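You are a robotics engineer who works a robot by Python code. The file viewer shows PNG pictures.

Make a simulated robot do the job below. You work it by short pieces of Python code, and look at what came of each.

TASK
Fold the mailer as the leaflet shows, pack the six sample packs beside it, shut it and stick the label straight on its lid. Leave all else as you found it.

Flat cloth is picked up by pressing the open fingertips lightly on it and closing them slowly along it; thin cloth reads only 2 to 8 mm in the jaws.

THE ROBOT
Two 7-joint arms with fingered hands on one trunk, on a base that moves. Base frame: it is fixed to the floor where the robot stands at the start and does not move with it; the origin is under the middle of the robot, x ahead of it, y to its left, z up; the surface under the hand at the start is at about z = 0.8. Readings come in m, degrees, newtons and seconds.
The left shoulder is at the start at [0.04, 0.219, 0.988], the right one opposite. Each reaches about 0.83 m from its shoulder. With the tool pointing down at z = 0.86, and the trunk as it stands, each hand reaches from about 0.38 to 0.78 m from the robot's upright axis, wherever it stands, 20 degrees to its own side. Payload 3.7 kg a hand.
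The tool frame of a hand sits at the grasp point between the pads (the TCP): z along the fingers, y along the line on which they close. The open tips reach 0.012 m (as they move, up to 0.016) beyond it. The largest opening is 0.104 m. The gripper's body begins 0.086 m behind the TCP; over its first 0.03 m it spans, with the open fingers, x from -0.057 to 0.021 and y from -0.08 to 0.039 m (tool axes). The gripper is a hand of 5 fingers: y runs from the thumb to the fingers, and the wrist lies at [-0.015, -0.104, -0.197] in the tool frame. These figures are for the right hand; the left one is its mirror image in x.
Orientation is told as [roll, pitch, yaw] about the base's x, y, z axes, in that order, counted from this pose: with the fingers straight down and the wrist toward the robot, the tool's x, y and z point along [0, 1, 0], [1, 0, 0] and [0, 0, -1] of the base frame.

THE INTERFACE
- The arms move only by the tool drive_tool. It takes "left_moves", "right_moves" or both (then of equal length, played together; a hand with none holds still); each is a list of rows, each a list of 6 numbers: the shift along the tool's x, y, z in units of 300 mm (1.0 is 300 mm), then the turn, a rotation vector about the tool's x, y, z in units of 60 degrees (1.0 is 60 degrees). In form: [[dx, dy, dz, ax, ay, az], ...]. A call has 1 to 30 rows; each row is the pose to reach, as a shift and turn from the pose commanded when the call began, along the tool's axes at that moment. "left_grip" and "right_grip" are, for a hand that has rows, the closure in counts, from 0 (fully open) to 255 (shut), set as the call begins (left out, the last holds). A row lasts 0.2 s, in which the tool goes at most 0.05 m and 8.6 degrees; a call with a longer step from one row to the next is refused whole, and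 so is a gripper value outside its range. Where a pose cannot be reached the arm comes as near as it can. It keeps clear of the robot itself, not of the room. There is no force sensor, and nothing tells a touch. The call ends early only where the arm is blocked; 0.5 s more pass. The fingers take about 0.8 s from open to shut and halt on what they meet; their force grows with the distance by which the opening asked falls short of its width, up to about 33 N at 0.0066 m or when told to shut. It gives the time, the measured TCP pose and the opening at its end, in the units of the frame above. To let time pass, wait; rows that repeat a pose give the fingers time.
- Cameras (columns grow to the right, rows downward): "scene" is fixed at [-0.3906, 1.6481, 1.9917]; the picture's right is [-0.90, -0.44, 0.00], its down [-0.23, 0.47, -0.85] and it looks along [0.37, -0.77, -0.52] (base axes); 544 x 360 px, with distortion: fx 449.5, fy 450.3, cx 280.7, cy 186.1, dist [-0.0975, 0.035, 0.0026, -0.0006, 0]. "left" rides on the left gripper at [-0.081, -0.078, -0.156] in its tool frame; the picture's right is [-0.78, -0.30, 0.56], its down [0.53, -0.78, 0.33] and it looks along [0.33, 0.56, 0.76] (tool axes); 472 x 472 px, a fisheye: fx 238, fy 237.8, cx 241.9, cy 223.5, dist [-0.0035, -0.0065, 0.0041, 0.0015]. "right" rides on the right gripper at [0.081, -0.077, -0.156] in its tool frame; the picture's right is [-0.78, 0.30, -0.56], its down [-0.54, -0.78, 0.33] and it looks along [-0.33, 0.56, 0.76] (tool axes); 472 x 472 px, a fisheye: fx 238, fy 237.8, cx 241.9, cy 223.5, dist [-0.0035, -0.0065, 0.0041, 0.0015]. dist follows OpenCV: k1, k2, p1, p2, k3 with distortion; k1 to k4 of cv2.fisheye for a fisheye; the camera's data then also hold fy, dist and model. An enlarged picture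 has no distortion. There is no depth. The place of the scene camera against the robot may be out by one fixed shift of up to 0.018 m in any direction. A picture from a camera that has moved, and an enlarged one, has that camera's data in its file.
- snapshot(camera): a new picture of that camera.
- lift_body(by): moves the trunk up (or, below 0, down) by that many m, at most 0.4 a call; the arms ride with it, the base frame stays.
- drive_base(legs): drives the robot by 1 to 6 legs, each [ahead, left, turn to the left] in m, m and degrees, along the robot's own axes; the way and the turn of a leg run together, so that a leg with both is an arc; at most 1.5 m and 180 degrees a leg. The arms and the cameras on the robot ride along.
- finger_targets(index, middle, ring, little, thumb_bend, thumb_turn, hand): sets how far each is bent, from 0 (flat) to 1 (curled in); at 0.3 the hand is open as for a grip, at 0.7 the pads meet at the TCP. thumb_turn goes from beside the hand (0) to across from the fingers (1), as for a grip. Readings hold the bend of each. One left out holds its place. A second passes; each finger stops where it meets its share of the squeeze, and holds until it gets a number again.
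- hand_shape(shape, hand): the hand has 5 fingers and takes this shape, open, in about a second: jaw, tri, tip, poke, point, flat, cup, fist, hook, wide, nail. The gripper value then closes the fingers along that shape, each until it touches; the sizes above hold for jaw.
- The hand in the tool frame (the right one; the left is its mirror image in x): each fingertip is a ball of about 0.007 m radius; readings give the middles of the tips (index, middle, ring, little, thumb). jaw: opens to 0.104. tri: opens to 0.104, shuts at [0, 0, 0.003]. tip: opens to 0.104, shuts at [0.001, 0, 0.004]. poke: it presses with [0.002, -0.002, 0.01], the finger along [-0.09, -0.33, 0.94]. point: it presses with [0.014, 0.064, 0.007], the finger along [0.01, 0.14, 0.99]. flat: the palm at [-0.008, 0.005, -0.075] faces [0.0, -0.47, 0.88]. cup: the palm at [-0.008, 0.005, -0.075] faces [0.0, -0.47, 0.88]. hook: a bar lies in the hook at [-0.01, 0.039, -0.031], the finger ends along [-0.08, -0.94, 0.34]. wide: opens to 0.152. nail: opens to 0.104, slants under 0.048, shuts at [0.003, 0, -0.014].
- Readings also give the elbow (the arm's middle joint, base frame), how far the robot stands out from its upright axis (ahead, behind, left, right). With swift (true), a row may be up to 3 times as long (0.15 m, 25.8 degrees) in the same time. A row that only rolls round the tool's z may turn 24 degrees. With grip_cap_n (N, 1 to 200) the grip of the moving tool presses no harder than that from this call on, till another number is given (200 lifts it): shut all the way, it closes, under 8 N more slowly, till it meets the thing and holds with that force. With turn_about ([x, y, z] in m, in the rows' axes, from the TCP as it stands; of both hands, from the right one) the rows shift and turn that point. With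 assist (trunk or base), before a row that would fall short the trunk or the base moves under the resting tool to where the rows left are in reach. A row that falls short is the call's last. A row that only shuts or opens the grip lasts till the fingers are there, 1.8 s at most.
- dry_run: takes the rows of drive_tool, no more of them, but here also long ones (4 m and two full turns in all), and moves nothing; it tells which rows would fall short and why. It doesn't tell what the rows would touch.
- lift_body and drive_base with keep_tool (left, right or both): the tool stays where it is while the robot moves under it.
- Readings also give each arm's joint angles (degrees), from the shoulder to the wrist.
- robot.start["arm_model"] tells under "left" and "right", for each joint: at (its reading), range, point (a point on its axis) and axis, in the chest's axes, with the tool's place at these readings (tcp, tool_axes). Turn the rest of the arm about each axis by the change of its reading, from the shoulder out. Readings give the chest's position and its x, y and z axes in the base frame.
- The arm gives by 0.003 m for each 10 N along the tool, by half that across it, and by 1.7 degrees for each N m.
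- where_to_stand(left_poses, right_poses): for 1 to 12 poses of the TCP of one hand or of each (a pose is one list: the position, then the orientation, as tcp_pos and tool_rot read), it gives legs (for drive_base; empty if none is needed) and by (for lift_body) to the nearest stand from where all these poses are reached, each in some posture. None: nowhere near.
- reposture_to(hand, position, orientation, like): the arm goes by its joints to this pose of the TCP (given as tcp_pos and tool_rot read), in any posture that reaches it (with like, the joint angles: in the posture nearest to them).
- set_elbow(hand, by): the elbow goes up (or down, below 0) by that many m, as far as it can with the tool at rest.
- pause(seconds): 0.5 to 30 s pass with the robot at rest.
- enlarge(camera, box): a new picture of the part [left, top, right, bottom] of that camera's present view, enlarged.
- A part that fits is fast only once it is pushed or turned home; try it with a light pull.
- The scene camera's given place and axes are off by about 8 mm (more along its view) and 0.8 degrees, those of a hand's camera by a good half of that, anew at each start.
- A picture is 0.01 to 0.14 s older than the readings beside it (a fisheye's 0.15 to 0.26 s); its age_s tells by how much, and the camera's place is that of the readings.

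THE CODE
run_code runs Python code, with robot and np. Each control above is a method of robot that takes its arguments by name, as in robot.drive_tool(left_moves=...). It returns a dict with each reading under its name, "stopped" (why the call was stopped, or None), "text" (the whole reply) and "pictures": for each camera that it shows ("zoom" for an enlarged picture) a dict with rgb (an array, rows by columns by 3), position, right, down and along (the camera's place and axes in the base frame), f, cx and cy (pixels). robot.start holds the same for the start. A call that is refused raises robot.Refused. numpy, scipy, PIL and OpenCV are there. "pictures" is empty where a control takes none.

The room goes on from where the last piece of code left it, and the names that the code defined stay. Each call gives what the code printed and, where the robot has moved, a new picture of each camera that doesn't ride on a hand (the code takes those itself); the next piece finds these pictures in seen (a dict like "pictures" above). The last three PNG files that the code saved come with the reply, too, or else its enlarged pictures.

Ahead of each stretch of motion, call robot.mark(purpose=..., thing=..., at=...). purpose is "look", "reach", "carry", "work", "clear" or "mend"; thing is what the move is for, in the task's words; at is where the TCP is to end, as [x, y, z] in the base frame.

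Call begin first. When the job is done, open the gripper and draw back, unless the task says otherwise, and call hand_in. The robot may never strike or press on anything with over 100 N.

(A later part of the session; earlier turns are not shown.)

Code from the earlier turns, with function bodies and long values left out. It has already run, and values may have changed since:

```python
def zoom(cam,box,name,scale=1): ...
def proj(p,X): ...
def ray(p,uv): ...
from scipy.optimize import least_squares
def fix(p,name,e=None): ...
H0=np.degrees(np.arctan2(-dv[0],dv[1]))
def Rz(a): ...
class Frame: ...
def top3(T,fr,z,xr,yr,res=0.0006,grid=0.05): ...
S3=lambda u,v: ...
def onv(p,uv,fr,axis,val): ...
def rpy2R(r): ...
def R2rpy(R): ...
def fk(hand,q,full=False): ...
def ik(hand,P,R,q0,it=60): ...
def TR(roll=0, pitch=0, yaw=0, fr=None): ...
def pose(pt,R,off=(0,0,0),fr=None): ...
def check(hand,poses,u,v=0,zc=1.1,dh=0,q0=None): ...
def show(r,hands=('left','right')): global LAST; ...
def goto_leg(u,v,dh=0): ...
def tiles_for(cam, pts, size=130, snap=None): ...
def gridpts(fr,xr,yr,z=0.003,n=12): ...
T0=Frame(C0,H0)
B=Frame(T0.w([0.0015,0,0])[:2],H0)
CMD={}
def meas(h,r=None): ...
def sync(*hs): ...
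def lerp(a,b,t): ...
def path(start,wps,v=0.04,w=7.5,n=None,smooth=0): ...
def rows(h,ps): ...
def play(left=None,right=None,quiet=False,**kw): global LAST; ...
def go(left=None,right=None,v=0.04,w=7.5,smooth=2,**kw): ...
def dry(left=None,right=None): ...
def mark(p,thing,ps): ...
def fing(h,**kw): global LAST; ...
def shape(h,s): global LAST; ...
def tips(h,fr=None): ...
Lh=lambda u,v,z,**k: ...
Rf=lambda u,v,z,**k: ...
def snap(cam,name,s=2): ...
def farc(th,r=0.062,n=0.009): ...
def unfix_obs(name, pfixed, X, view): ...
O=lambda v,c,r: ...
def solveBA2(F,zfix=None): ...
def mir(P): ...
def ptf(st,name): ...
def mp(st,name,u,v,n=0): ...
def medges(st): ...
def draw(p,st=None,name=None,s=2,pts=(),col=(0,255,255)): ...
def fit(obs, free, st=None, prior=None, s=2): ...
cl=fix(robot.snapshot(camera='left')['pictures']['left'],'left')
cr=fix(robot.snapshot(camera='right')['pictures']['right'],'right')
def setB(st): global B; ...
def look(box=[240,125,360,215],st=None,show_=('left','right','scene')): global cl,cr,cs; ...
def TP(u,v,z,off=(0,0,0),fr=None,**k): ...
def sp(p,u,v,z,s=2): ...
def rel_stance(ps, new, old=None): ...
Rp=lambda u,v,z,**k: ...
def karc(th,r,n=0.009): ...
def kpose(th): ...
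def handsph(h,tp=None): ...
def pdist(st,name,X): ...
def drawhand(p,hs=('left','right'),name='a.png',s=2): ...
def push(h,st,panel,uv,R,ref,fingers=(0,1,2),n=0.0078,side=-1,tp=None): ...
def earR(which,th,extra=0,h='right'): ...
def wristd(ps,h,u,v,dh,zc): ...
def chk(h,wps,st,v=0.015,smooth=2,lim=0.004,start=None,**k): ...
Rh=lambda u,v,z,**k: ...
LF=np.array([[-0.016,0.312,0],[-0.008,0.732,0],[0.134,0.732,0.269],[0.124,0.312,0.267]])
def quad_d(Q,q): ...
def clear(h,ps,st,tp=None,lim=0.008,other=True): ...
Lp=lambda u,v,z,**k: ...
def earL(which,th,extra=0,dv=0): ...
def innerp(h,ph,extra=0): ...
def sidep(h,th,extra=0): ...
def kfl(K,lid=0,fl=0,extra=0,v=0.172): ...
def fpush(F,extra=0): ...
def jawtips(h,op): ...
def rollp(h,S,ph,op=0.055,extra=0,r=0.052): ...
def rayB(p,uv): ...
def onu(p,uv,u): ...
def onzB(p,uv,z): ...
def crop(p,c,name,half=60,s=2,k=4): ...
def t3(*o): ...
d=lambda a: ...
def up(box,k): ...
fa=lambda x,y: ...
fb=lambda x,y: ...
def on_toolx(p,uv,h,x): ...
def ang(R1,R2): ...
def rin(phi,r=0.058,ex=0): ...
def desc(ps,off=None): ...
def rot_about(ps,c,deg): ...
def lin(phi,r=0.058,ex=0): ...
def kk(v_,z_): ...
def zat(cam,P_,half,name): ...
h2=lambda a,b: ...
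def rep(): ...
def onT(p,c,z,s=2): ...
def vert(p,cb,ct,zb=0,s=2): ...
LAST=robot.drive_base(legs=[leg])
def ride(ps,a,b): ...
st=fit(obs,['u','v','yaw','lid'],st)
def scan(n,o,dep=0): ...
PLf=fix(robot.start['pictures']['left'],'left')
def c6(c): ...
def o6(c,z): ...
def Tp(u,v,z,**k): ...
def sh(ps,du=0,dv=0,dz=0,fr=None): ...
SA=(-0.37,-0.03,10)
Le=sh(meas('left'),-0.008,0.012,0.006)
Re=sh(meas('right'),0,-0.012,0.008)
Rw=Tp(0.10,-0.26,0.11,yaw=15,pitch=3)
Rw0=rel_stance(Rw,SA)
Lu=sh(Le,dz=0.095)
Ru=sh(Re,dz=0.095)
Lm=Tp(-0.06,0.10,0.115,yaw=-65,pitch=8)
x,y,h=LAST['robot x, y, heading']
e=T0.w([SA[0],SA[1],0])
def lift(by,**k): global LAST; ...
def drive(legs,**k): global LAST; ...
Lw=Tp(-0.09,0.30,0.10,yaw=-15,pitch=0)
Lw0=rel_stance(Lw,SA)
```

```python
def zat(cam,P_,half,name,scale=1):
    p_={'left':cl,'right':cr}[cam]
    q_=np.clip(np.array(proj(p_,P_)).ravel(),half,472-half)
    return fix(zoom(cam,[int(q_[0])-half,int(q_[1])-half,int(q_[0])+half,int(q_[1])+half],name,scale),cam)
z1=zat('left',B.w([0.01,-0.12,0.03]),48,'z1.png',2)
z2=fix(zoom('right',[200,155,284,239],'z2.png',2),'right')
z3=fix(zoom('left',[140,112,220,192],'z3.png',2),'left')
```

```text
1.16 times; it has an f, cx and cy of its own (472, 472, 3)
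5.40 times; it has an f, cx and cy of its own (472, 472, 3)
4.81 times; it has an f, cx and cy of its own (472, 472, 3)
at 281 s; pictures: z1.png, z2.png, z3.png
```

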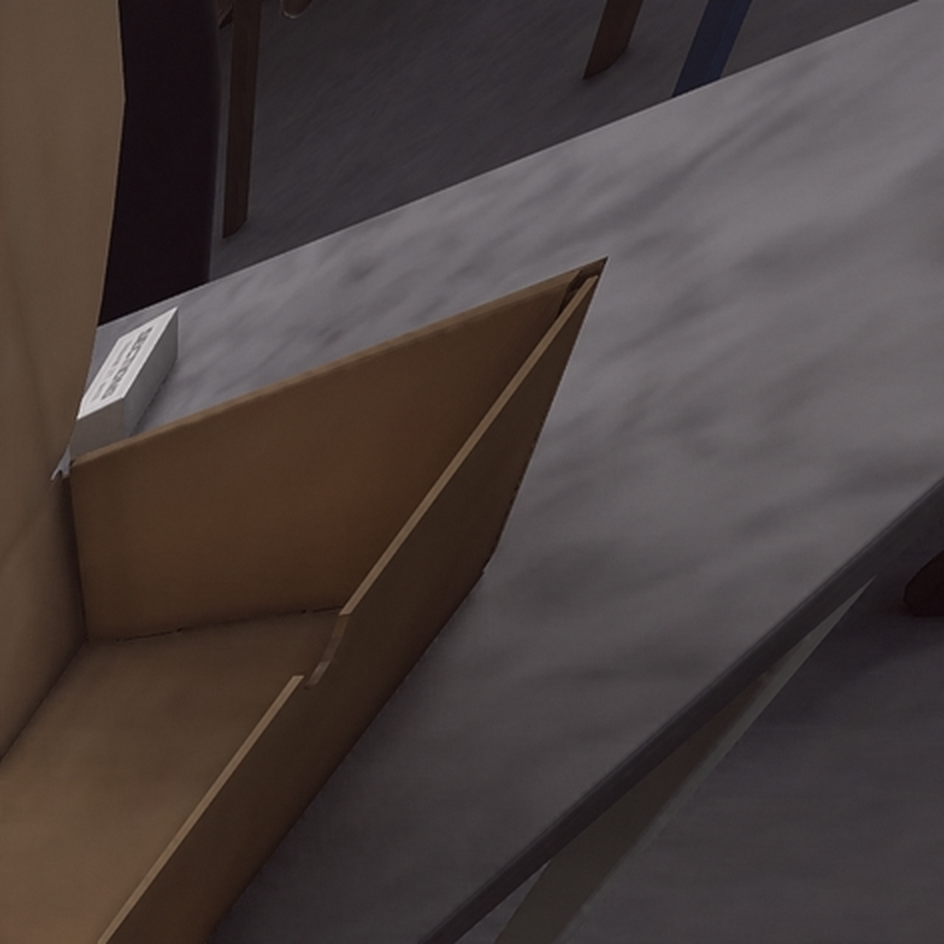

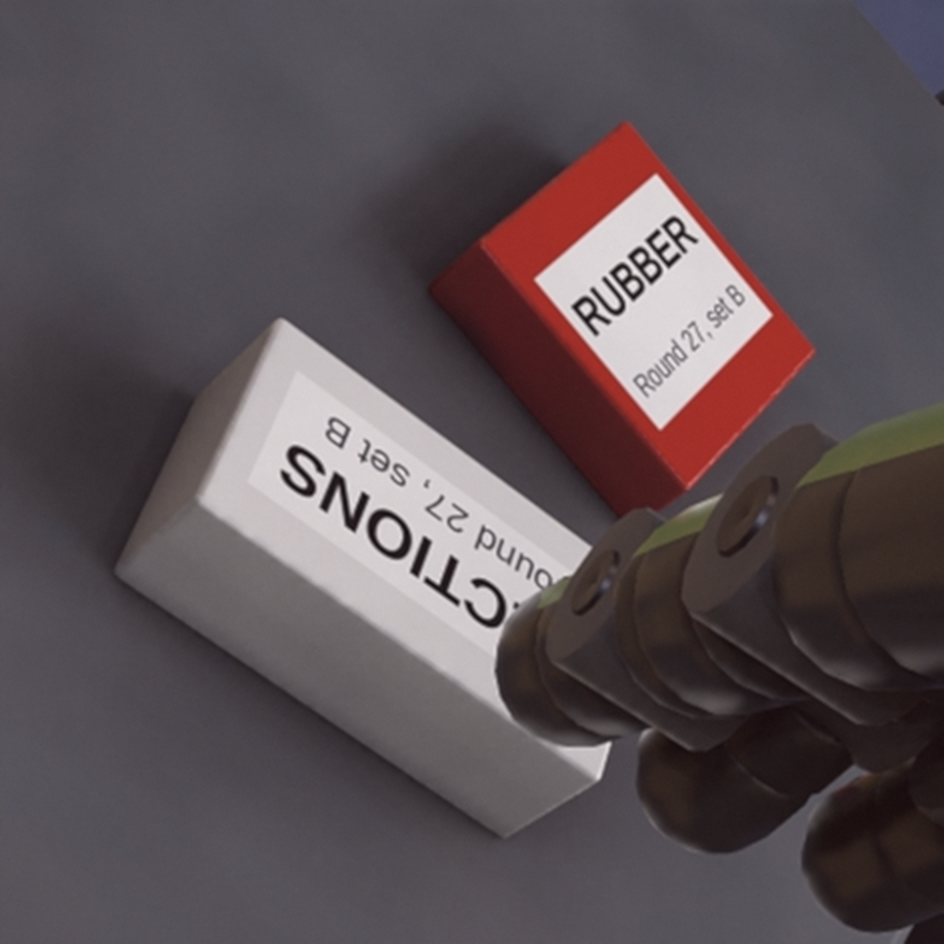

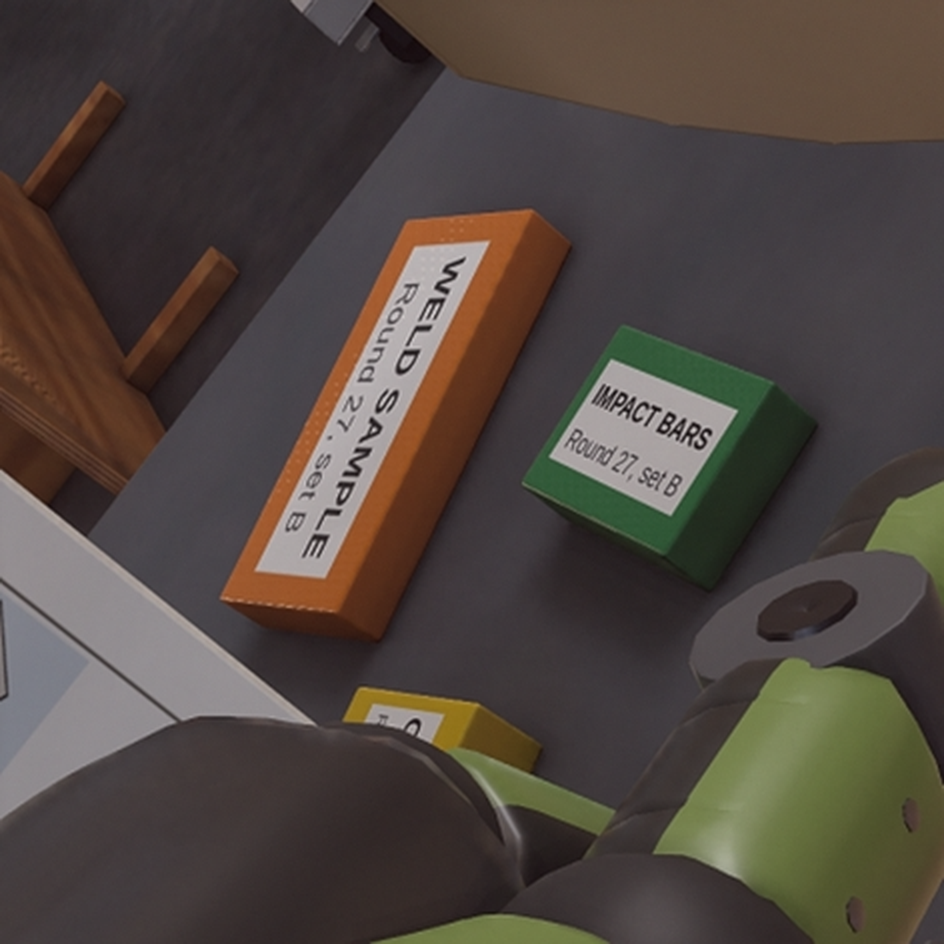

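```python
def cub(x,s): # x: u,v,yaw,a,b,h,z0
    return T0.w(np.array([x[0],x[1],x[6]])+Rz(x[2])@np.array([s[0]*x[3]/2,s[1]*x[4]/2,s[2]*x[5]]))
def cfit(obs,x0,z0=0.001,wz=0.001,s=2):
    rays=[ray(o[0],((o[1][0]+.5)/s-.5,(o[1][1]+.5)/s-.5)) for o in obs]; x0=np.array(list(x0)+[z0],float); sc=np.array([.05,.05,40,.02,.02,.01,wz])
    f=lambda x:np.r_[np.concatenate([np.cross(cub(x,o[2])-a,d_)/0.001 for o,(a,d_) in zip(obs,rays)]),(x-x0)/sc]
    r=least_squares(f,x0,x_scale=sc); print(np.round(r.x,4),'res',np.round(np.linalg.norm(r.fun[:3*len(obs)].reshape(-1,3),axis=1),1)); return r.x
def c62(c): q=c6(c); return (2*q[0]+.5,2*q[1]+.5)
PK={}
PK['white']=cfit([(z2,(114,573),(-1,1,0)),(z2,(198,498),(-1,1,1)),(z2,(279,316),(1,1,1)),(z2,(503,839),(-1,-1,0)),(z2,(600,780),(-1,-1,1))],[0.251,-0.229,15,0.036,0.068,0.0215])
PK['red']=cfit([(z2,(429,289),(-1,1,0)),(z2,(482,239),(-1,1,1)),(z2,(626,121),(1,1,1)),(z2,(816,352),(1,-1,1)),(z2,(688,489),(-1,-1,1))],[0.332,-0.231,-3,0.049,0.049,0.015])
og=[(z3,(623,324),(1,-1,1)),(z3,(776,382),(-1,-1,1)),(z3,(666,558),(-1,1,1)),(z3,(522,486),(1,1,1)),(z3,(818,425),(-1,-1,0)),(z3,(709,591),(-1,1,0))]
PK['green']=cfit(og,[0.245,0.271,-3,0.062,0.037,0.015])
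oo=[(z3,(531,209),(-1,-1,1)),(z3,(406,220),(1,-1,1)),(z3,(220,600),(1,1,1)),(z3,(337,612),(-1,1,1)),(z3,(572,243),(-1,-1,0)),(z3,(379,641),(-1,1,0))]
PK['orange']=cfit(oo,[0.346,0.325,26,0.054,0.104,0.011])
oy=[(z3,(359,687),(1,-1,1)),(z3,(478,703),(-1,-1,1)),(z3,(543,746),(-1,-1,0))]
PK['yellow']=cfit(oy,[0.23,0.375,26,0.047,0.05,0.015])
print('with the start picture')
cfit(og+[(PLf,c62(c),s_) for c,s_ in [((505,355),(1,1,1)),((622,318),(1,-1,1)),((662,545),(-1,-1,1)),((538,570),(-1,1,1))]],PK['green'][:6],wz=0.004)
cfit(oo+[(PLf,c62(c),s_) for c,s_ in [((432,32),(1,-1,1)),((525,125),(-1,-1,1)),((302,378),(-1,1,1)),((224,270),(1,1,1))]],PK['orange'][:6],wz=0.004)
```

```text
[ 0.2502 -0.2304 15.8635  0.0351  0.067   0.022   0.001 ] res [0.1 0.2 0.2 0.1 0.1]
[ 0.3331 -0.2307 -3.1394  0.0484  0.0491  0.0141  0.001 ] res [0.1 0.2 0.1 0.  0.2]
[ 0.2461  0.2793 12.9154  0.0624  0.0396  0.0124  0.001 ] res [0.3 0.3 0.3 0.2 0.5 0.3]
[ 0.3497  0.3231 26.5458  0.0547  0.1048  0.012   0.001 ] res [0.3 0.3 0.1 0.3 0.1 0.1]
[ 0.2313  0.3716 26.8751  0.046   0.0503  0.017   0.001 ] res [0. 0. 0.]
with the start picture
[0.248  0.2766 4.7806 0.0639 0.038  0.0104 0.0007] res [6.7 4.1 0.9 8.3 2.1 1.6 7.5 7.1 5.3 3.2]
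[ 0.3449  0.3231 26.5738  0.0545  0.1038  0.0129  0.0032] res [0.8 1.2 1.2 1.3 0.8 0.5 0.9 1.4 1.1 2.1]
at 281 s; pictures: none, as the robot has not moved
```

```python
gc=lambda op:int(round(255*(1-op/0.104)))
def grasp(h,name,z,dyaw=0,ox=0.005,**k):
    p=PK[name]; return TP(p[0],p[1],z,off=(-ox if h=='right' else ox,0,0),fr=T0,yaw=p[2]+dyaw,**k)
G=grasp('right','white',0.018)
W1=sh(G,-0.004,0,0.055,T0)
chk('right',[W1,G],st,tp=jawtips('right',0.055),lim=0.015)
PLc=TP(0.012,0.066,0.0205,off=(-0.005,0,0))
car=[sh(G,-0.003,0,0.05,T0),Tp(0.13,-0.25,0.09,yaw=12),TP(-0.035,-0.17,0.125),TP(-0.005,0.055,0.125,off=(-0.005,0,0)),sh(PLc,0,0,0.06),PLc]
print('carry'); chk('right',car,st,tp=jawtips('right',0.045),lim=0.012,start=G)
dry(right=[W1,G]+car)
```

```text
13 [ 0.19  -0.307  0.018] ['table~f1 7']
carry
41 [0.012 0.071 0.05 ] ['K~f1 11', 'lid~f1 11']
42 [0.012 0.071 0.035] ['K~f1 10', 'lid~f1 12']
43 [0.012 0.071 0.02 ] ['base~f1 7', 'K~f1 9', 'table~f1 9']
every row is in reach
right fingertips at the last pose, as now bent (base frame): [[0.474, -0.074, 0.82], [0.474, -0.091, 0.819], [0.475, -0.107, 0.823], [0.472, -0.123, 0.842], [0.355, -0.08, 0.821]]
at 281 s; pictures: scene
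```

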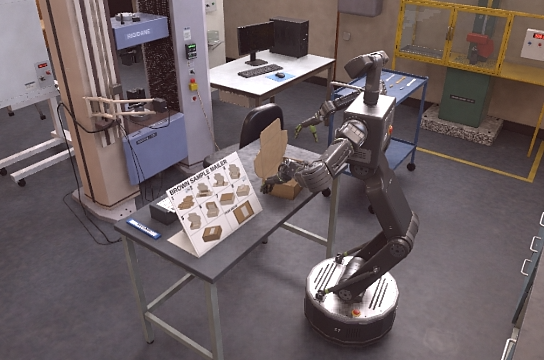

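```python
mark('reach','white sample pack',G)
go(right=[W1,G],v=0.03,right_grip=gc(0.054))
print(tips('right',T0).round(4))
play(right=[G],right_grip=255,grip_cap_n=18)
print(tips('right',T0).round(4))
look(show_=('right',))
```

```text
t 283.4 stopped: None | base [0.0119, -0.161, 1.2] chest z 1.2245
  right tcp(T) [ 0.2458 -0.2263  0.0201] rpy(T) [-0.  -0.3 15.9] w 0.0536 jaw q [ 60  52 -82  82  49 -39  40] elb [-0.08 -0.44  0.32]
   off cmd(T) [-0.003  -0.0007  0.0021] 0.3 deg
[[ 0.276  -0.2114  0.0165]
 [ 0.2815 -0.2275  0.0156]
 [ 0.2864 -0.2428  0.0199]
 [ 0.2937 -0.2573  0.0329]
 [ 0.2121 -0.2353  0.0169]]
t 285.1 stopped: None | base [0.0119, -0.161, 1.2] chest z 1.2245
  right tcp(T) [ 0.2459 -0.2266  0.0199] rpy(T) [-0.  -0.3 15.9] w 0.029 jaw q [ 60  52 -82  82  49 -39  40] elb [-0.08 -0.44  0.32]
   off cmd(T) [-0.0029 -0.001   0.0019] 0.3 deg
[[ 0.2656 -0.2145  0.0165]
 [ 0.2697 -0.2313  0.0165]
 [ 0.2747 -0.248   0.02  ]
 [ 0.2748 -0.2633  0.0324]
 [ 0.2222 -0.2327  0.0177]]
at 285 s; pictures: scene, b.png
```

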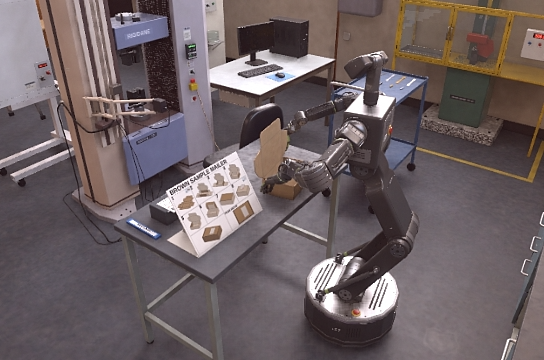

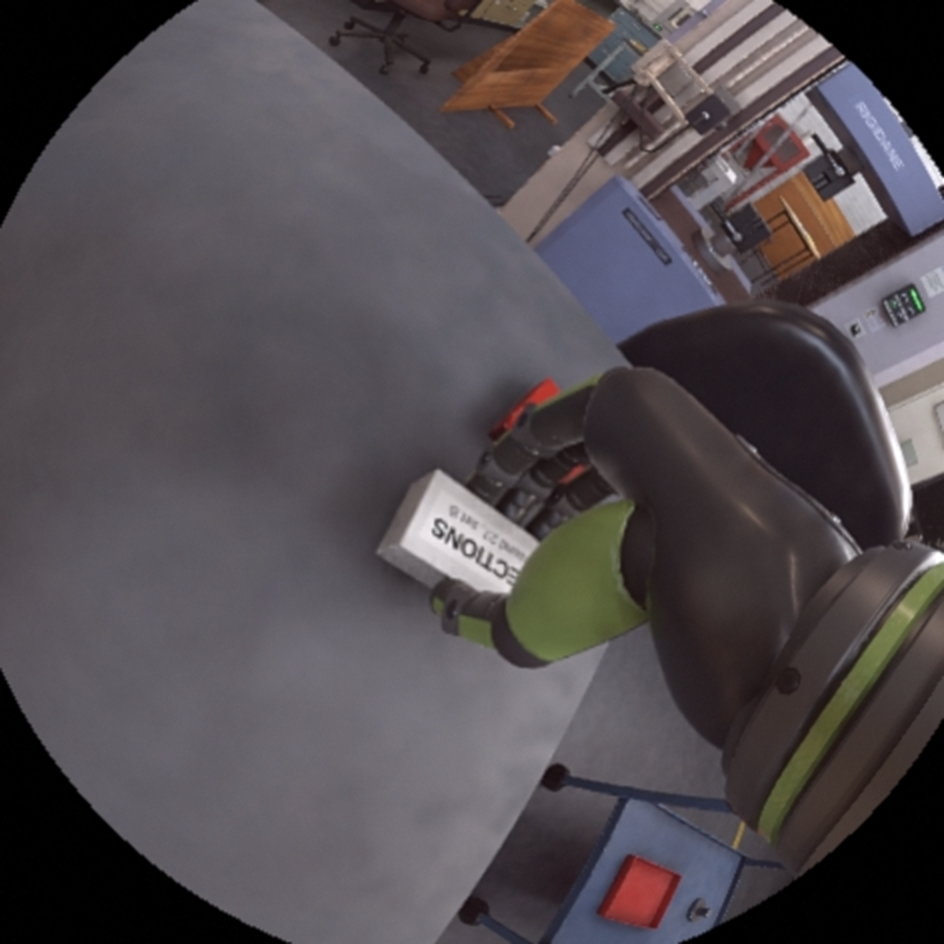

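```python
PLc=TP(0.004,0.064,0.0212,off=(-0.005,0,0))
car=[sh(G,-0.003,0,0.05,T0),Tp(0.13,-0.25,0.09,yaw=12),TP(-0.035,-0.17,0.13),TP(-0.005,0.055,0.13,off=(-0.005,0,0)),sh(PLc,0,0,0.06),sh(PLc,0,0,0.012)]
mark('carry','white sample pack',PLc)
P_=path(CMD['right'],car,v=0.035,smooth=2)+path(car[-1],[PLc],n=2)
play(right=P_)
look(st=st,show_=('right','left'))
```

```text
t 289.6 stopped: None | base [0.0119, -0.161, 1.2] chest z 1.2243
  right tcp(T) [0.0053 0.1179 0.0223] rpy(T) [-0.2 -0.3  9.4] w 0.0277 jaw q [ 53   6 -92  99  16 -93  94] elb [-0.04 -0.21  0.23]
   off cmd(T) [-0.0005  0.0017  0.0011] 0.4 deg
at 290 s; pictures: scene, a.png, b.png
```

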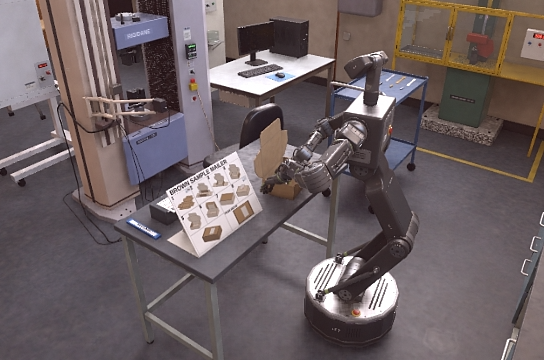

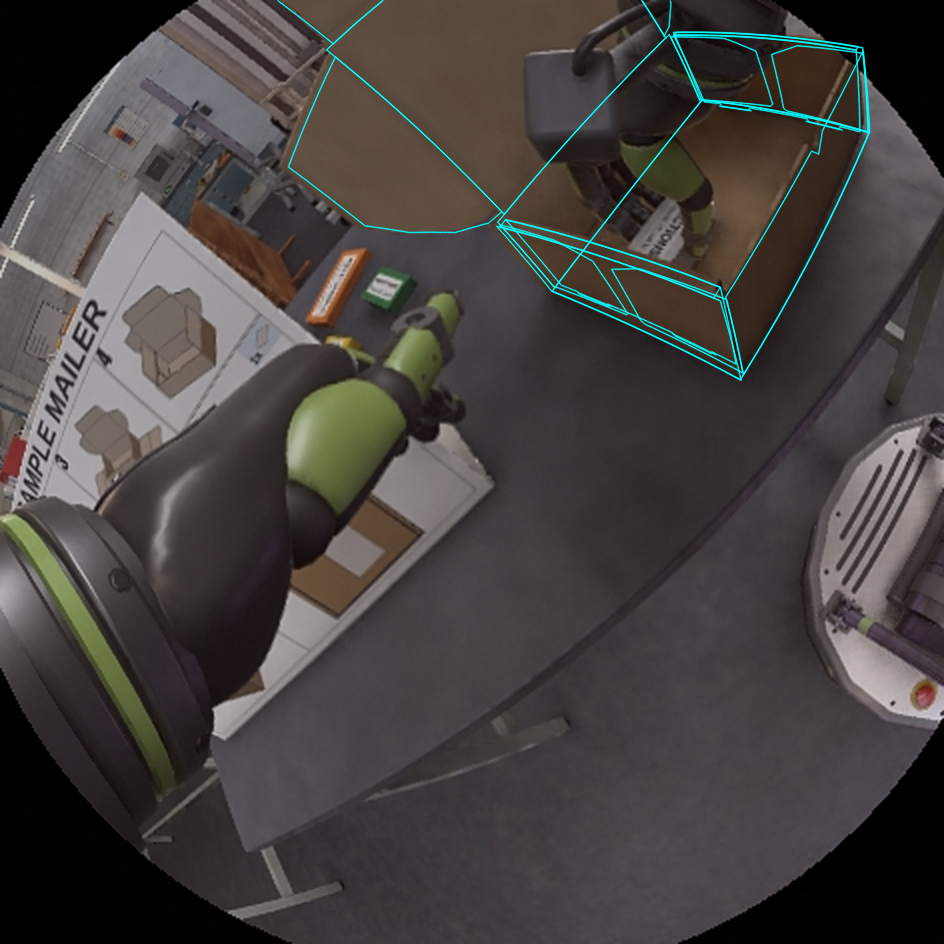

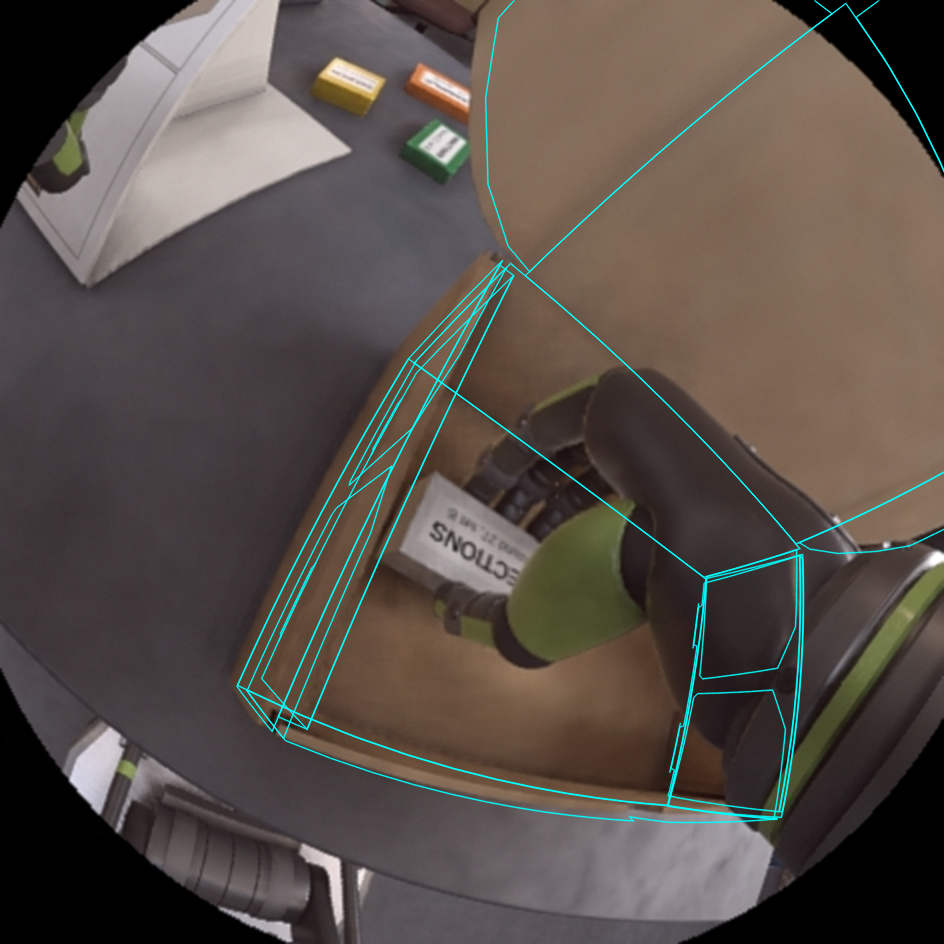

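```python
zy=fix(zoom('right',[150,20,240,110],'z1.png',2),'right')
zl=fix(zoom('right',[20,0,190,170],'z2.png',2),'right')
G=sh(grasp('right','red',0.0108,pitch=0),0.003,0,0,T0)
back=[sh(PLc,0,0,0.05),TP(-0.005,0.05,0.115),TP(-0.035,-0.17,0.115),Tp(0.13,-0.26,0.08,yaw=5),sh(G,-0.008,0,0.055,T0),sh(G,0,0,0.012,T0)]
chk('right',back,st,tp=jawtips('right',0.066),lim=0.006)
mark('clear','white sample pack',back[1])
play(right=[PLc],right_grip=gc(0.056),quiet=True)
P_=path(CMD['right'],back,v=0.04,smooth=2)+path(back[-1],[G],n=2)
k=next(i for i,p in enumerate(P_) if B.l(p[0])[1]<-0.1)
play(right=P_[:k],quiet=True)
mark('reach','red sample pack',G)
play(right=P_[k:],right_grip=gc(0.068))
print(tips('right',T0).round(4))
look(st=st,show_=('right',))
```

```text
2.69 times; it has an f, cx and cy of its own (472, 472, 3)
1.03 times; it has an f, cx and cy of its own (472, 472, 3)
t 296.6 stopped: None | base [0.0119, -0.161, 1.2] chest z 1.2233
  right tcp(T) [ 0.3379 -0.2258  0.0112] rpy(T) [ 0.  -0.4 -3.2] w 0.0676 jaw q [ 64  35 -81  53  48 -43  48] elb [-0.02 -0.35  0.31]
   off cmd(T) [ 0.0016 -0.      0.0004] 0.4 deg
[[ 0.3792 -0.2219  0.0077]
 [ 0.3783 -0.239   0.008 ]
 [ 0.377  -0.2559  0.0109]
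 [ 0.3788 -0.2701  0.0244]
 [ 0.296  -0.2237  0.0075]]
at 297 s; pictures: scene, z1.png, z2.png, b.png
```

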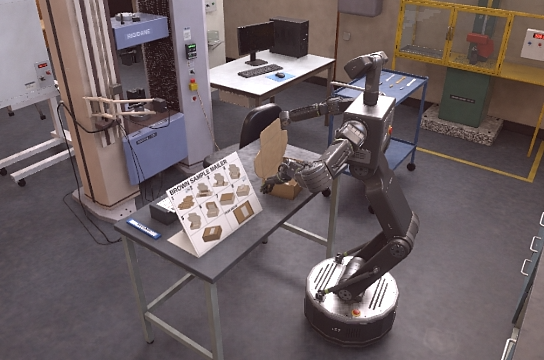

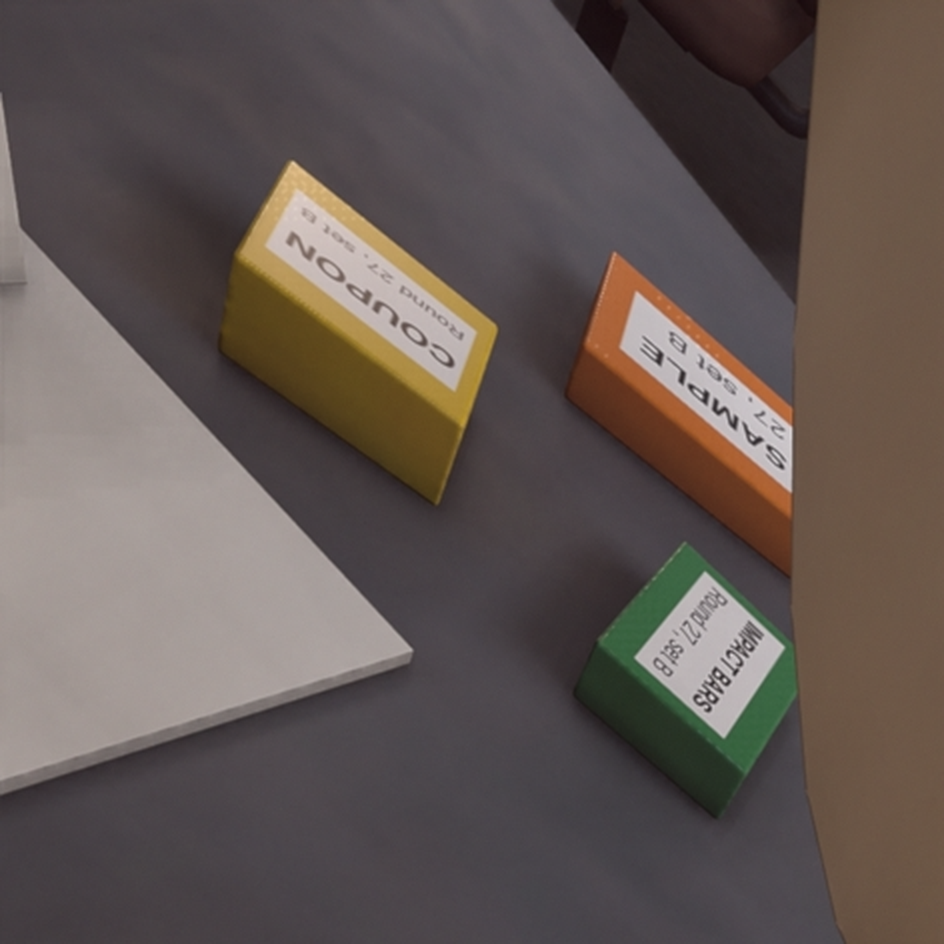

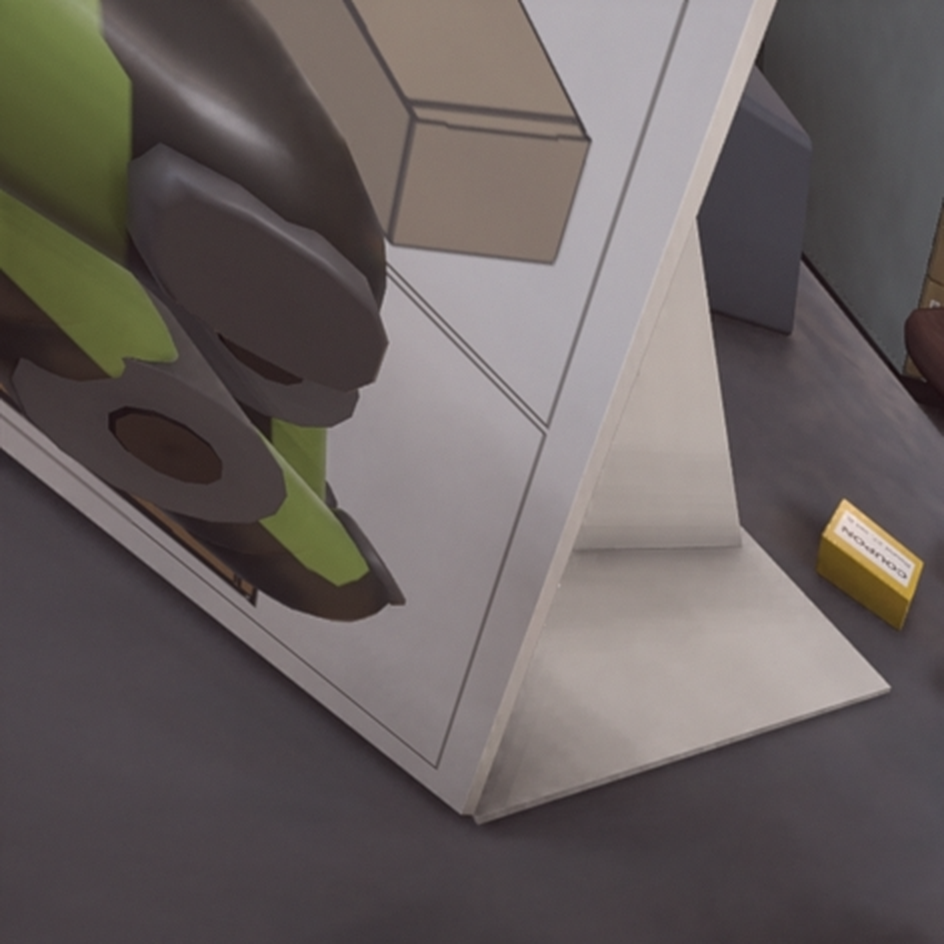

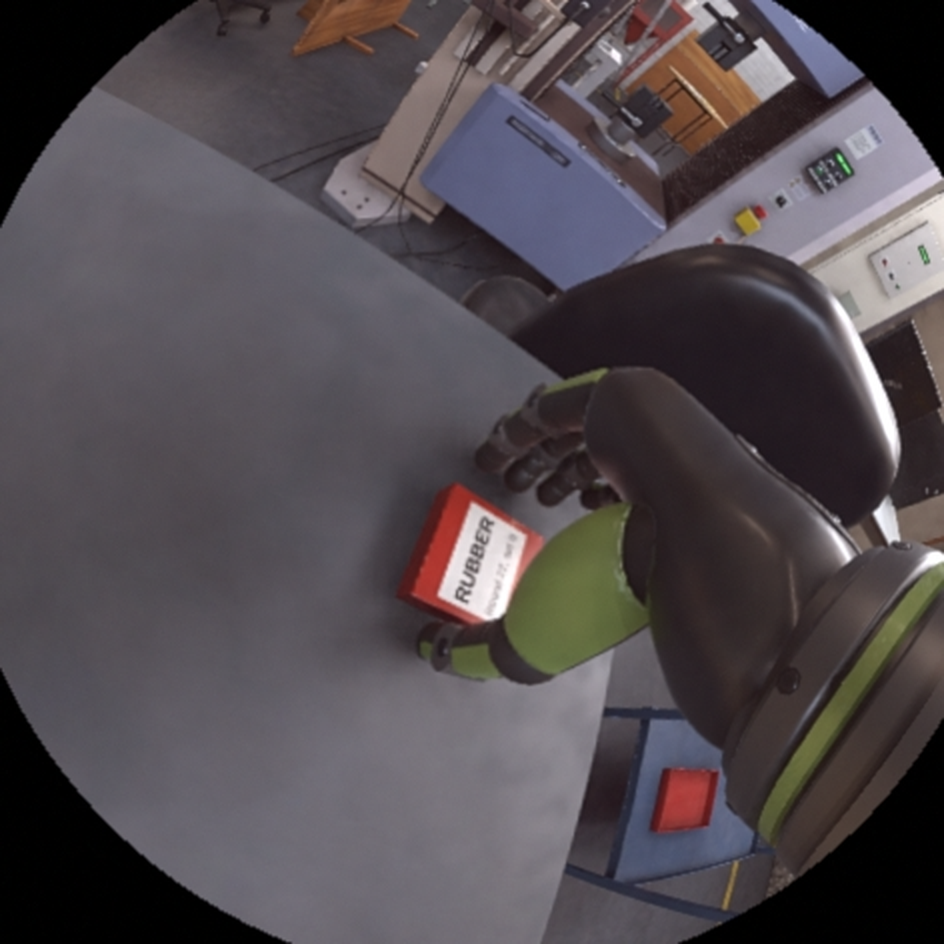

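```python
G2=sh(G,-0.004,0,0.0003,T0)
play(right=[G2],right_grip=255,grip_cap_n=18)
play(right=[G2],quiet=True) if LAST['right_width']>0.052 else None
print(tips('right',T0).round(4)); zg=T0.l(meas('right')[0])[2]
assert 0.038<LAST['right_width']<0.052
PLc=TP(0.003,0.064,zg+0.0023+0.022-0.001,off=(-0.005,0,0))
car=[sh(G2,-0.008,0,0.055,T0),Tp(0.13,-0.26,0.085,yaw=5),TP(-0.035,-0.17,0.125),TP(-0.005,0.055,0.125,off=(-0.005,0,0)),sh(PLc,0,0,0.05),sh(PLc,0,0,0.012)]
mark('carry','red sample pack',PLc)
play(right=path(CMD['right'],car,v=0.035,smooth=2)+path(car[-1],[PLc],n=2))
look(st=None,show_=('right','left'))
PK['yellow']=cfit(oy+[(zy,(291,160),(1,1,1)),(zy,(236,255),(-1,1,1)),(zy,(219,345),(-1,1,0)),(zy,(462,428),(-1,-1,1)),(zy,(438,505),(-1,-1,0)),(zy,(498,329),(1,-1,1))],PK['yellow'][:6])
PK['green']=cfit(og+[(zy,(685,543),(1,1,1)),(zy,(599,641),(-1,1,1)),(zy,(574,693),(-1,1,0)),(zy,(745,772),(-1,-1,1)),(zy,(718,817),(-1,-1,0))],PK['green'][:6])
PK['orange']=cfit(oo+[(zy,(614,252),(1,1,1)),(zy,(583,346),(-1,1,1)),(zy,(565,396),(-1,1,0))],PK['orange'][:6])
print('foot corner',onT(zl,(890,690),0.001).round(3),onT(zl,(478,824),0.001).round(3),'strut foot',onT(zl,(741,545),0.004).round(3),onT(zl,(577,550),0.004).round(3),'disp',onT(zl,(790,334),0.001).round(3))
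```

```text
t 297.9 stopped: None | base [0.0119, -0.161, 1.2] chest z 1.2233
  right tcp(T) [ 0.3337 -0.2265  0.0135] rpy(T) [-0.1 -0.4 -3.2] w 0.0434 jaw q [ 64  36 -81  55  47 -44  49] elb [-0.02 -0.36  0.3 ]
   off cmd(T) [ 0.0014 -0.0008  0.0024] 0.4 deg
[[ 0.3617 -0.2218  0.0092]
 [ 0.3618 -0.2392  0.0093]
 [ 0.3605 -0.2562  0.0126]
 [ 0.3581 -0.2706  0.0259]
 [ 0.3026 -0.2229  0.01  ]]
t 303.8 stopped: None | base [0.0119, -0.161, 1.2] chest z 1.2248
  right tcp(T) [0.004  0.1151 0.0385] rpy(T) [ 0.2 -0.2  9. ] w 0.0401 jaw q [ 56   7 -92 102  18 -95  95] elb [-0.04 -0.21  0.24]
   off cmd(T) [-0.0008 -0.001   0.0017] 0.3 deg
[ 0.2241  0.3694 27.3138  0.0442  0.0463  0.0171  0.0026] res [2.8 2.4 2.6 0.7 0.9 0.3 2.4 1.8 1.9]
[ 0.2364  0.2798 12.5592  0.0603  0.0388  0.0135  0.0037] res [2.1 2.2 1.8 1.5 2.3 2.9 2.7 1.9 1.6 2.7 2.2]
[ 0.3413  0.3227 27.7457  0.0522  0.1062  0.0129  0.0027] res [0.5 1.1 3.  2.1 0.8 2.7 1.9 3.6 2.7]
foot corner [0.171 0.313 0.001] [-0.018  0.316  0.001] strut foot [0.161 0.394 0.004] [0.086 0.395 0.004] disp [0.359 0.542 0.001]
at 304 s; pictures: scene, a.png, b.png
```

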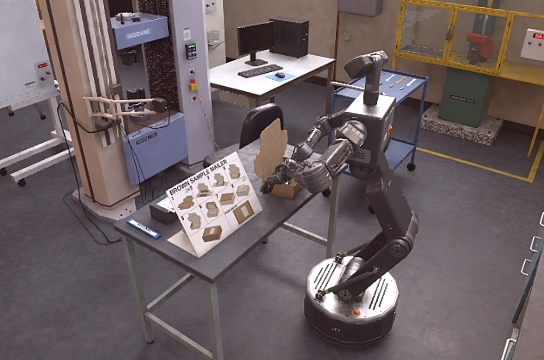

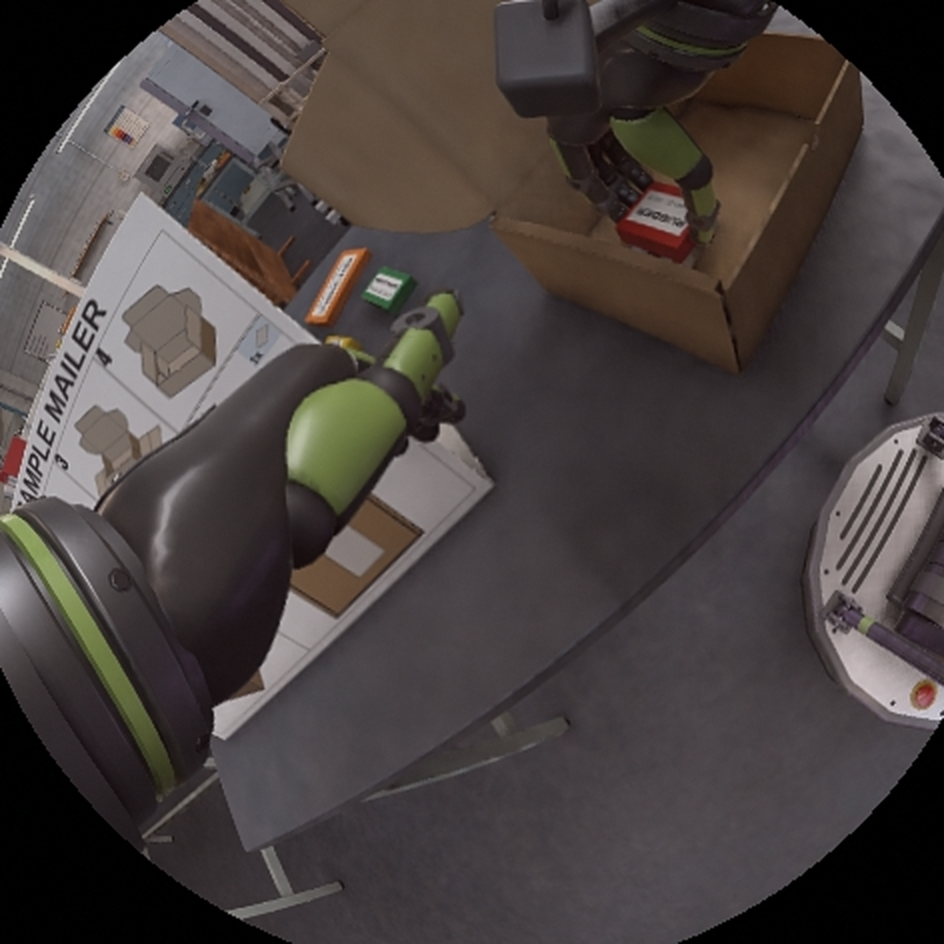

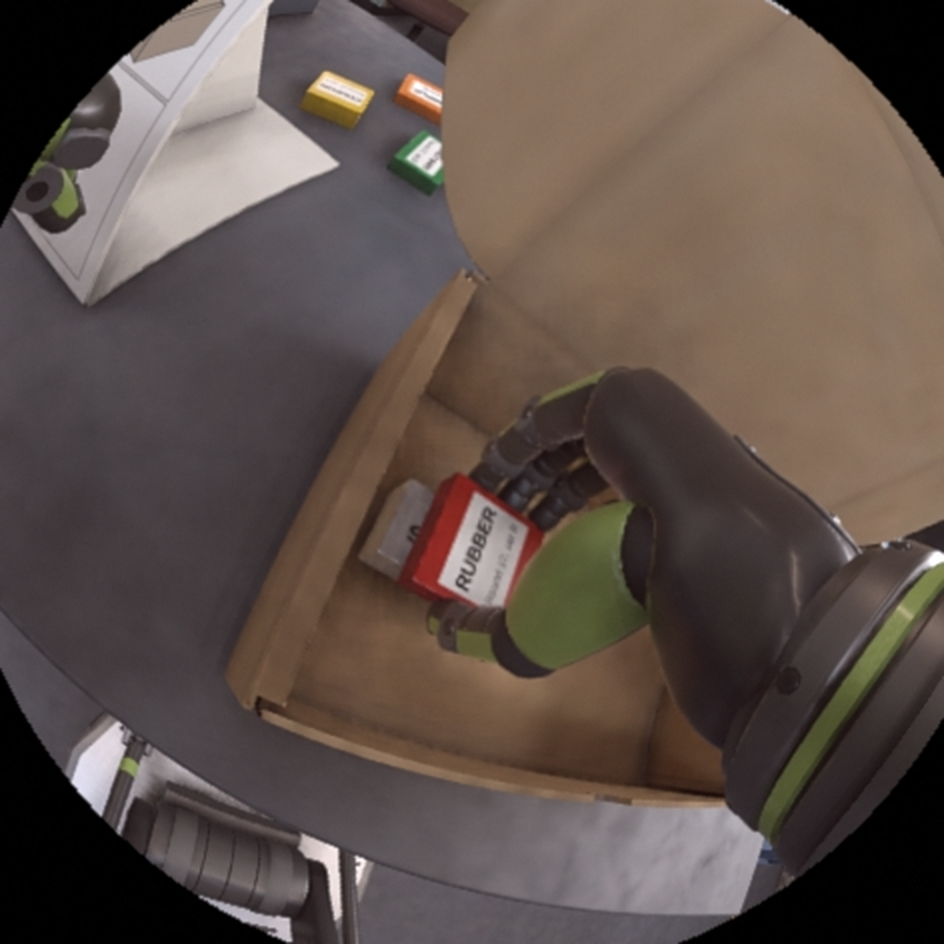

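```python
STRUT=np.array([[0.086,0.394,0],[0.165,0.394,0],[0.11,0.394,0.24],[0.086,0.394,0.19]])
def armsph(h,q,stance,zc):
    o=T0.w([stance[0],stance[1],0]); o[2]=zc; Rc=Rz(H0+stance[2]); _,_,pts,_=fk(h,q,True); pts=o+pts@Rc.T
    S=[(pts[1]+(pts[3]-pts[1])*t,0.058,'upper') for t in np.linspace(0.3,0.9,5)]+[(pts[3],0.068,'elbow')]+[(pts[3]+(pts[5]-pts[3])*t,0.048,'fore') for t in np.linspace(0.15,1,8)]
    return np.array([s[0] for s in S]),np.array([s[1] for s in S]),[s[2] for s in S],pts
def sim(h,poses,stance,zc,q0,st,tp=None,lim=0.025,every=1,verbose=False):
    o=T0.w([stance[0],stance[1],0]); o[2]=zc; Rc=Rz(H0+stance[2]); q=np.array(q0,float)
    for i,(P,R) in enumerate(poses):
        q,ep,er,pts=ik(h,Rc.T@(P-o),Rc.T@R,q,it=30)
        X,r,nm,pts=armsph(h,q,stance,zc); out=[]
        for name in ('lid','tuck','flL','flR','F','SL','SR'):
            d_=pdist(st,name,X)-r
            if d_.min()<lim: out.append('%s~%s %.0f'%(name,nm[d_.argmin()],d_.min()*1000))
        d_=quad_d(LF,T0.l(X))-r
        if d_.min()<lim: out.append('LEAF~%s %.0f'%(nm[d_.argmin()],d_.min()*1000))
        d_=T0.l(X)[:,2]-r
        if d_.min()<lim: out.append('TABLE~%s %.0f'%(nm[d_.argmin()],d_.min()*1000))
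        out+=clear(h,(P,R),st,tp=tp,lim=0.008,other=False)
        if out or ep>0.001 or er>1 or verbose: print(i,T0.l(P).round(3),np.round(q).astype(int),'err %.3f %.1f'%(ep,er),'elb',T0.l(pts[3]).round(2),out)
    return q
SB=(-0.335,0.38,12); st2=dict(st,u=0.01,v=-0.165,yaw=0); B2=Frame(T0.w([0.01,-0.165,0])[:2],H0)
Rs=Tp(0.0,0.2,0.12,yaw=15)
for name,dy,ro in (('orange',0,0),('green',90,0),('yellow',90,0)):
    G=grasp('right',name,0.011,dyaw=dy,roll=ro); yw=PK[name][2]+dy
    print(name,'wrist dist',round(wristd(G,'right',*SB,1.225),3))
    PLc=TP(0.004,-0.035,0.02,off=(-0.005,0,0),fr=B2)
    wps=[Tp(0.12,0.17,0.09,yaw=45),Tp(0.22,0.22,0.08,yaw=(45+yw)/2),sh(G,0,0,0.05),G]
    q=sim('right',path(Rs,wps,v=0.04,w=12,smooth=2),SB,1.225,[58,70,-85,125,36,-55,65],st2,tp=jawtips('right',0.07)); print(q.round())
    wps=[sh(G,0,0,0.05),Tp(0.22,0.22,0.08,yaw=(45+yw)/2),Tp(0.08,0.14,0.09,yaw=45),Tp(-0.02,0.04,0.125,yaw=30),TP(-0.005,-0.03,0.13,fr=B2),PLc]
    q=sim('right',path(G,wps,v=0.04,w=12,smooth=2),SB,1.225,q,st2,tp=jawtips('right',0.05)); print(q.round())
```

```text
orange wrist dist 0.557
6 [0.25  0.248 0.075] [ 48  52 -59  93  56 -52  16] err 0.000 0.0 elb [-0.04 -0.02  0.29] ['LEAF~cam 20']
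7 [0.279 0.273 0.071] [ 51  44 -59  85  54 -53  16] err 0.000 0.0 elb [-0.02  0.01  0.28] ['LEAF~cam 22']
10 [0.339 0.327 0.011] [ 54  25 -59  56  49 -46  12] err 0.000 0.0 elb [0.01 0.11 0.26] ['table~f1 -0']
[ 54.  25. -59.  56.  49. -46.  12.]
2 [0.281 0.275 0.07 ] [ 49  43 -56  84  52 -54  15] err 0.000 0.0 elb [-0.02  0.01  0.28] ['LEAF~cam 23']
3 [0.252 0.25  0.075] [ 46  50 -55  92  55 -53  15] err 0.000 0.0 elb [-0.04 -0.02  0.28] ['LEAF~cam 18']
20 [ 0.014 -0.195  0.02 ] [ 12 104 -84  88  68  20  37] err 0.000 0.0 elb [-0.2  -0.13  0.48] ['base~f1 7']
[ 12. 104. -84.  88.  68.  20.  37.]
green wrist dist 0.563
0 [0.034 0.191 0.111] [ 45  86 -77 143  27 -53  66] err 0.003 0.4 elb [-0.15 -0.13  0.4 ] []
9 [0.232 0.279 0.011] [ 52  32 -54  53  94 -75 -85] err 0.000 0.0 elb [0.   0.07 0.26] ['table~f1 -0']
[ 52.  32. -54.  53.  94. -75. -85.]
18 [ 0.014 -0.195  0.02 ] [ 13 104 -85  88  68  20  37] err 0.000 0.0 elb [-0.2  -0.13  0.48] ['base~f1 7']
[ 13. 104. -85.  88.  68.  20.  37.]
yellow wrist dist 0.584
10 [0.22  0.367 0.011] [ 58  18 -60  42  94 -80 -94] err 0.000 0.0 elb [0.03 0.15 0.27] ['table~f1 -0']
[ 58.  18. -60.  42.  94. -80. -94.]
19 [ 0.014 -0.195  0.02 ] [ 13 104 -85  88  68  19  37] err 0.000 0.0 elb [-0.2  -0.13  0.48] ['base~f1 7']
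[ 13. 104. -85.  88.  68.  19.  37.]
at 304 s; pictures: none, as the robot has not moved
```

```python
mark('clear','red sample pack',sh(PLc0:=CMD['right'],0,0,0.03))
play(right=[PLc0],right_grip=gc(0.060),quiet=True)
H1=sh(PLc0,-0.003,-0.003,0.024); H2=TP(-0.008,-0.02,0.058); H3=TP(-0.010,-0.055,0.035)
H4=Tp(0.0,-0.228,0.035,yaw=6)
Lw=Tp(-0.125,0.82,0.10,yaw=-20); Lw0=rel_stance(Lw,SB); print(T0.l(Lw0[0]),wristd(Lw,'left',*SB,1.225))
chk('right',[H1,H2,H3],st,tp=jawtips('right',0.06),lim=0.006)
def ease(a,b,n): return [lerp(a,b,0.5-0.5*np.cos(np.pi*(i+1)/n)) for i in range(n)]
mark('carry','mailer',H4)
P_=path(CMD['right'],[H1,H2,H3],v=0.025,smooth=1)+ease(H3,H4,14)
play(right=P_,left=path(CMD['left'],[Lw0],n=len(P_)))
look([250,105,370,195],st2)
```

```text
[-0.1507  0.4088  0.1   ] 0.3208113252652487
t 309.9 stopped: None | base [0.0119, -0.161, 1.2] chest z 1.2255
  left tcp(T) [-0.1522  0.4079  0.0986] rpy(T) [ -0.2  -0.1 -21.3] w 0.0459 fingers q [ 20 109 -64 124 107  -9 -32] elb [-0.45  0.49  0.51]
  right tcp(T) [-0.0007 -0.2278  0.0359] rpy(T) [-0.2 -0.3  6.1] w 0.0599 jaw q [ 50  74 -97 135   7 -64  92] elb [-0.16 -0.52  0.35]
   off cmd(T) [-0.0015 -0.0009 -0.0014] 0.3 deg
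   off cmd(T) [-0.0007  0.0002  0.0009] 0.4 deg
at 310 s; pictures: scene, a.png, b.png, c.png
```

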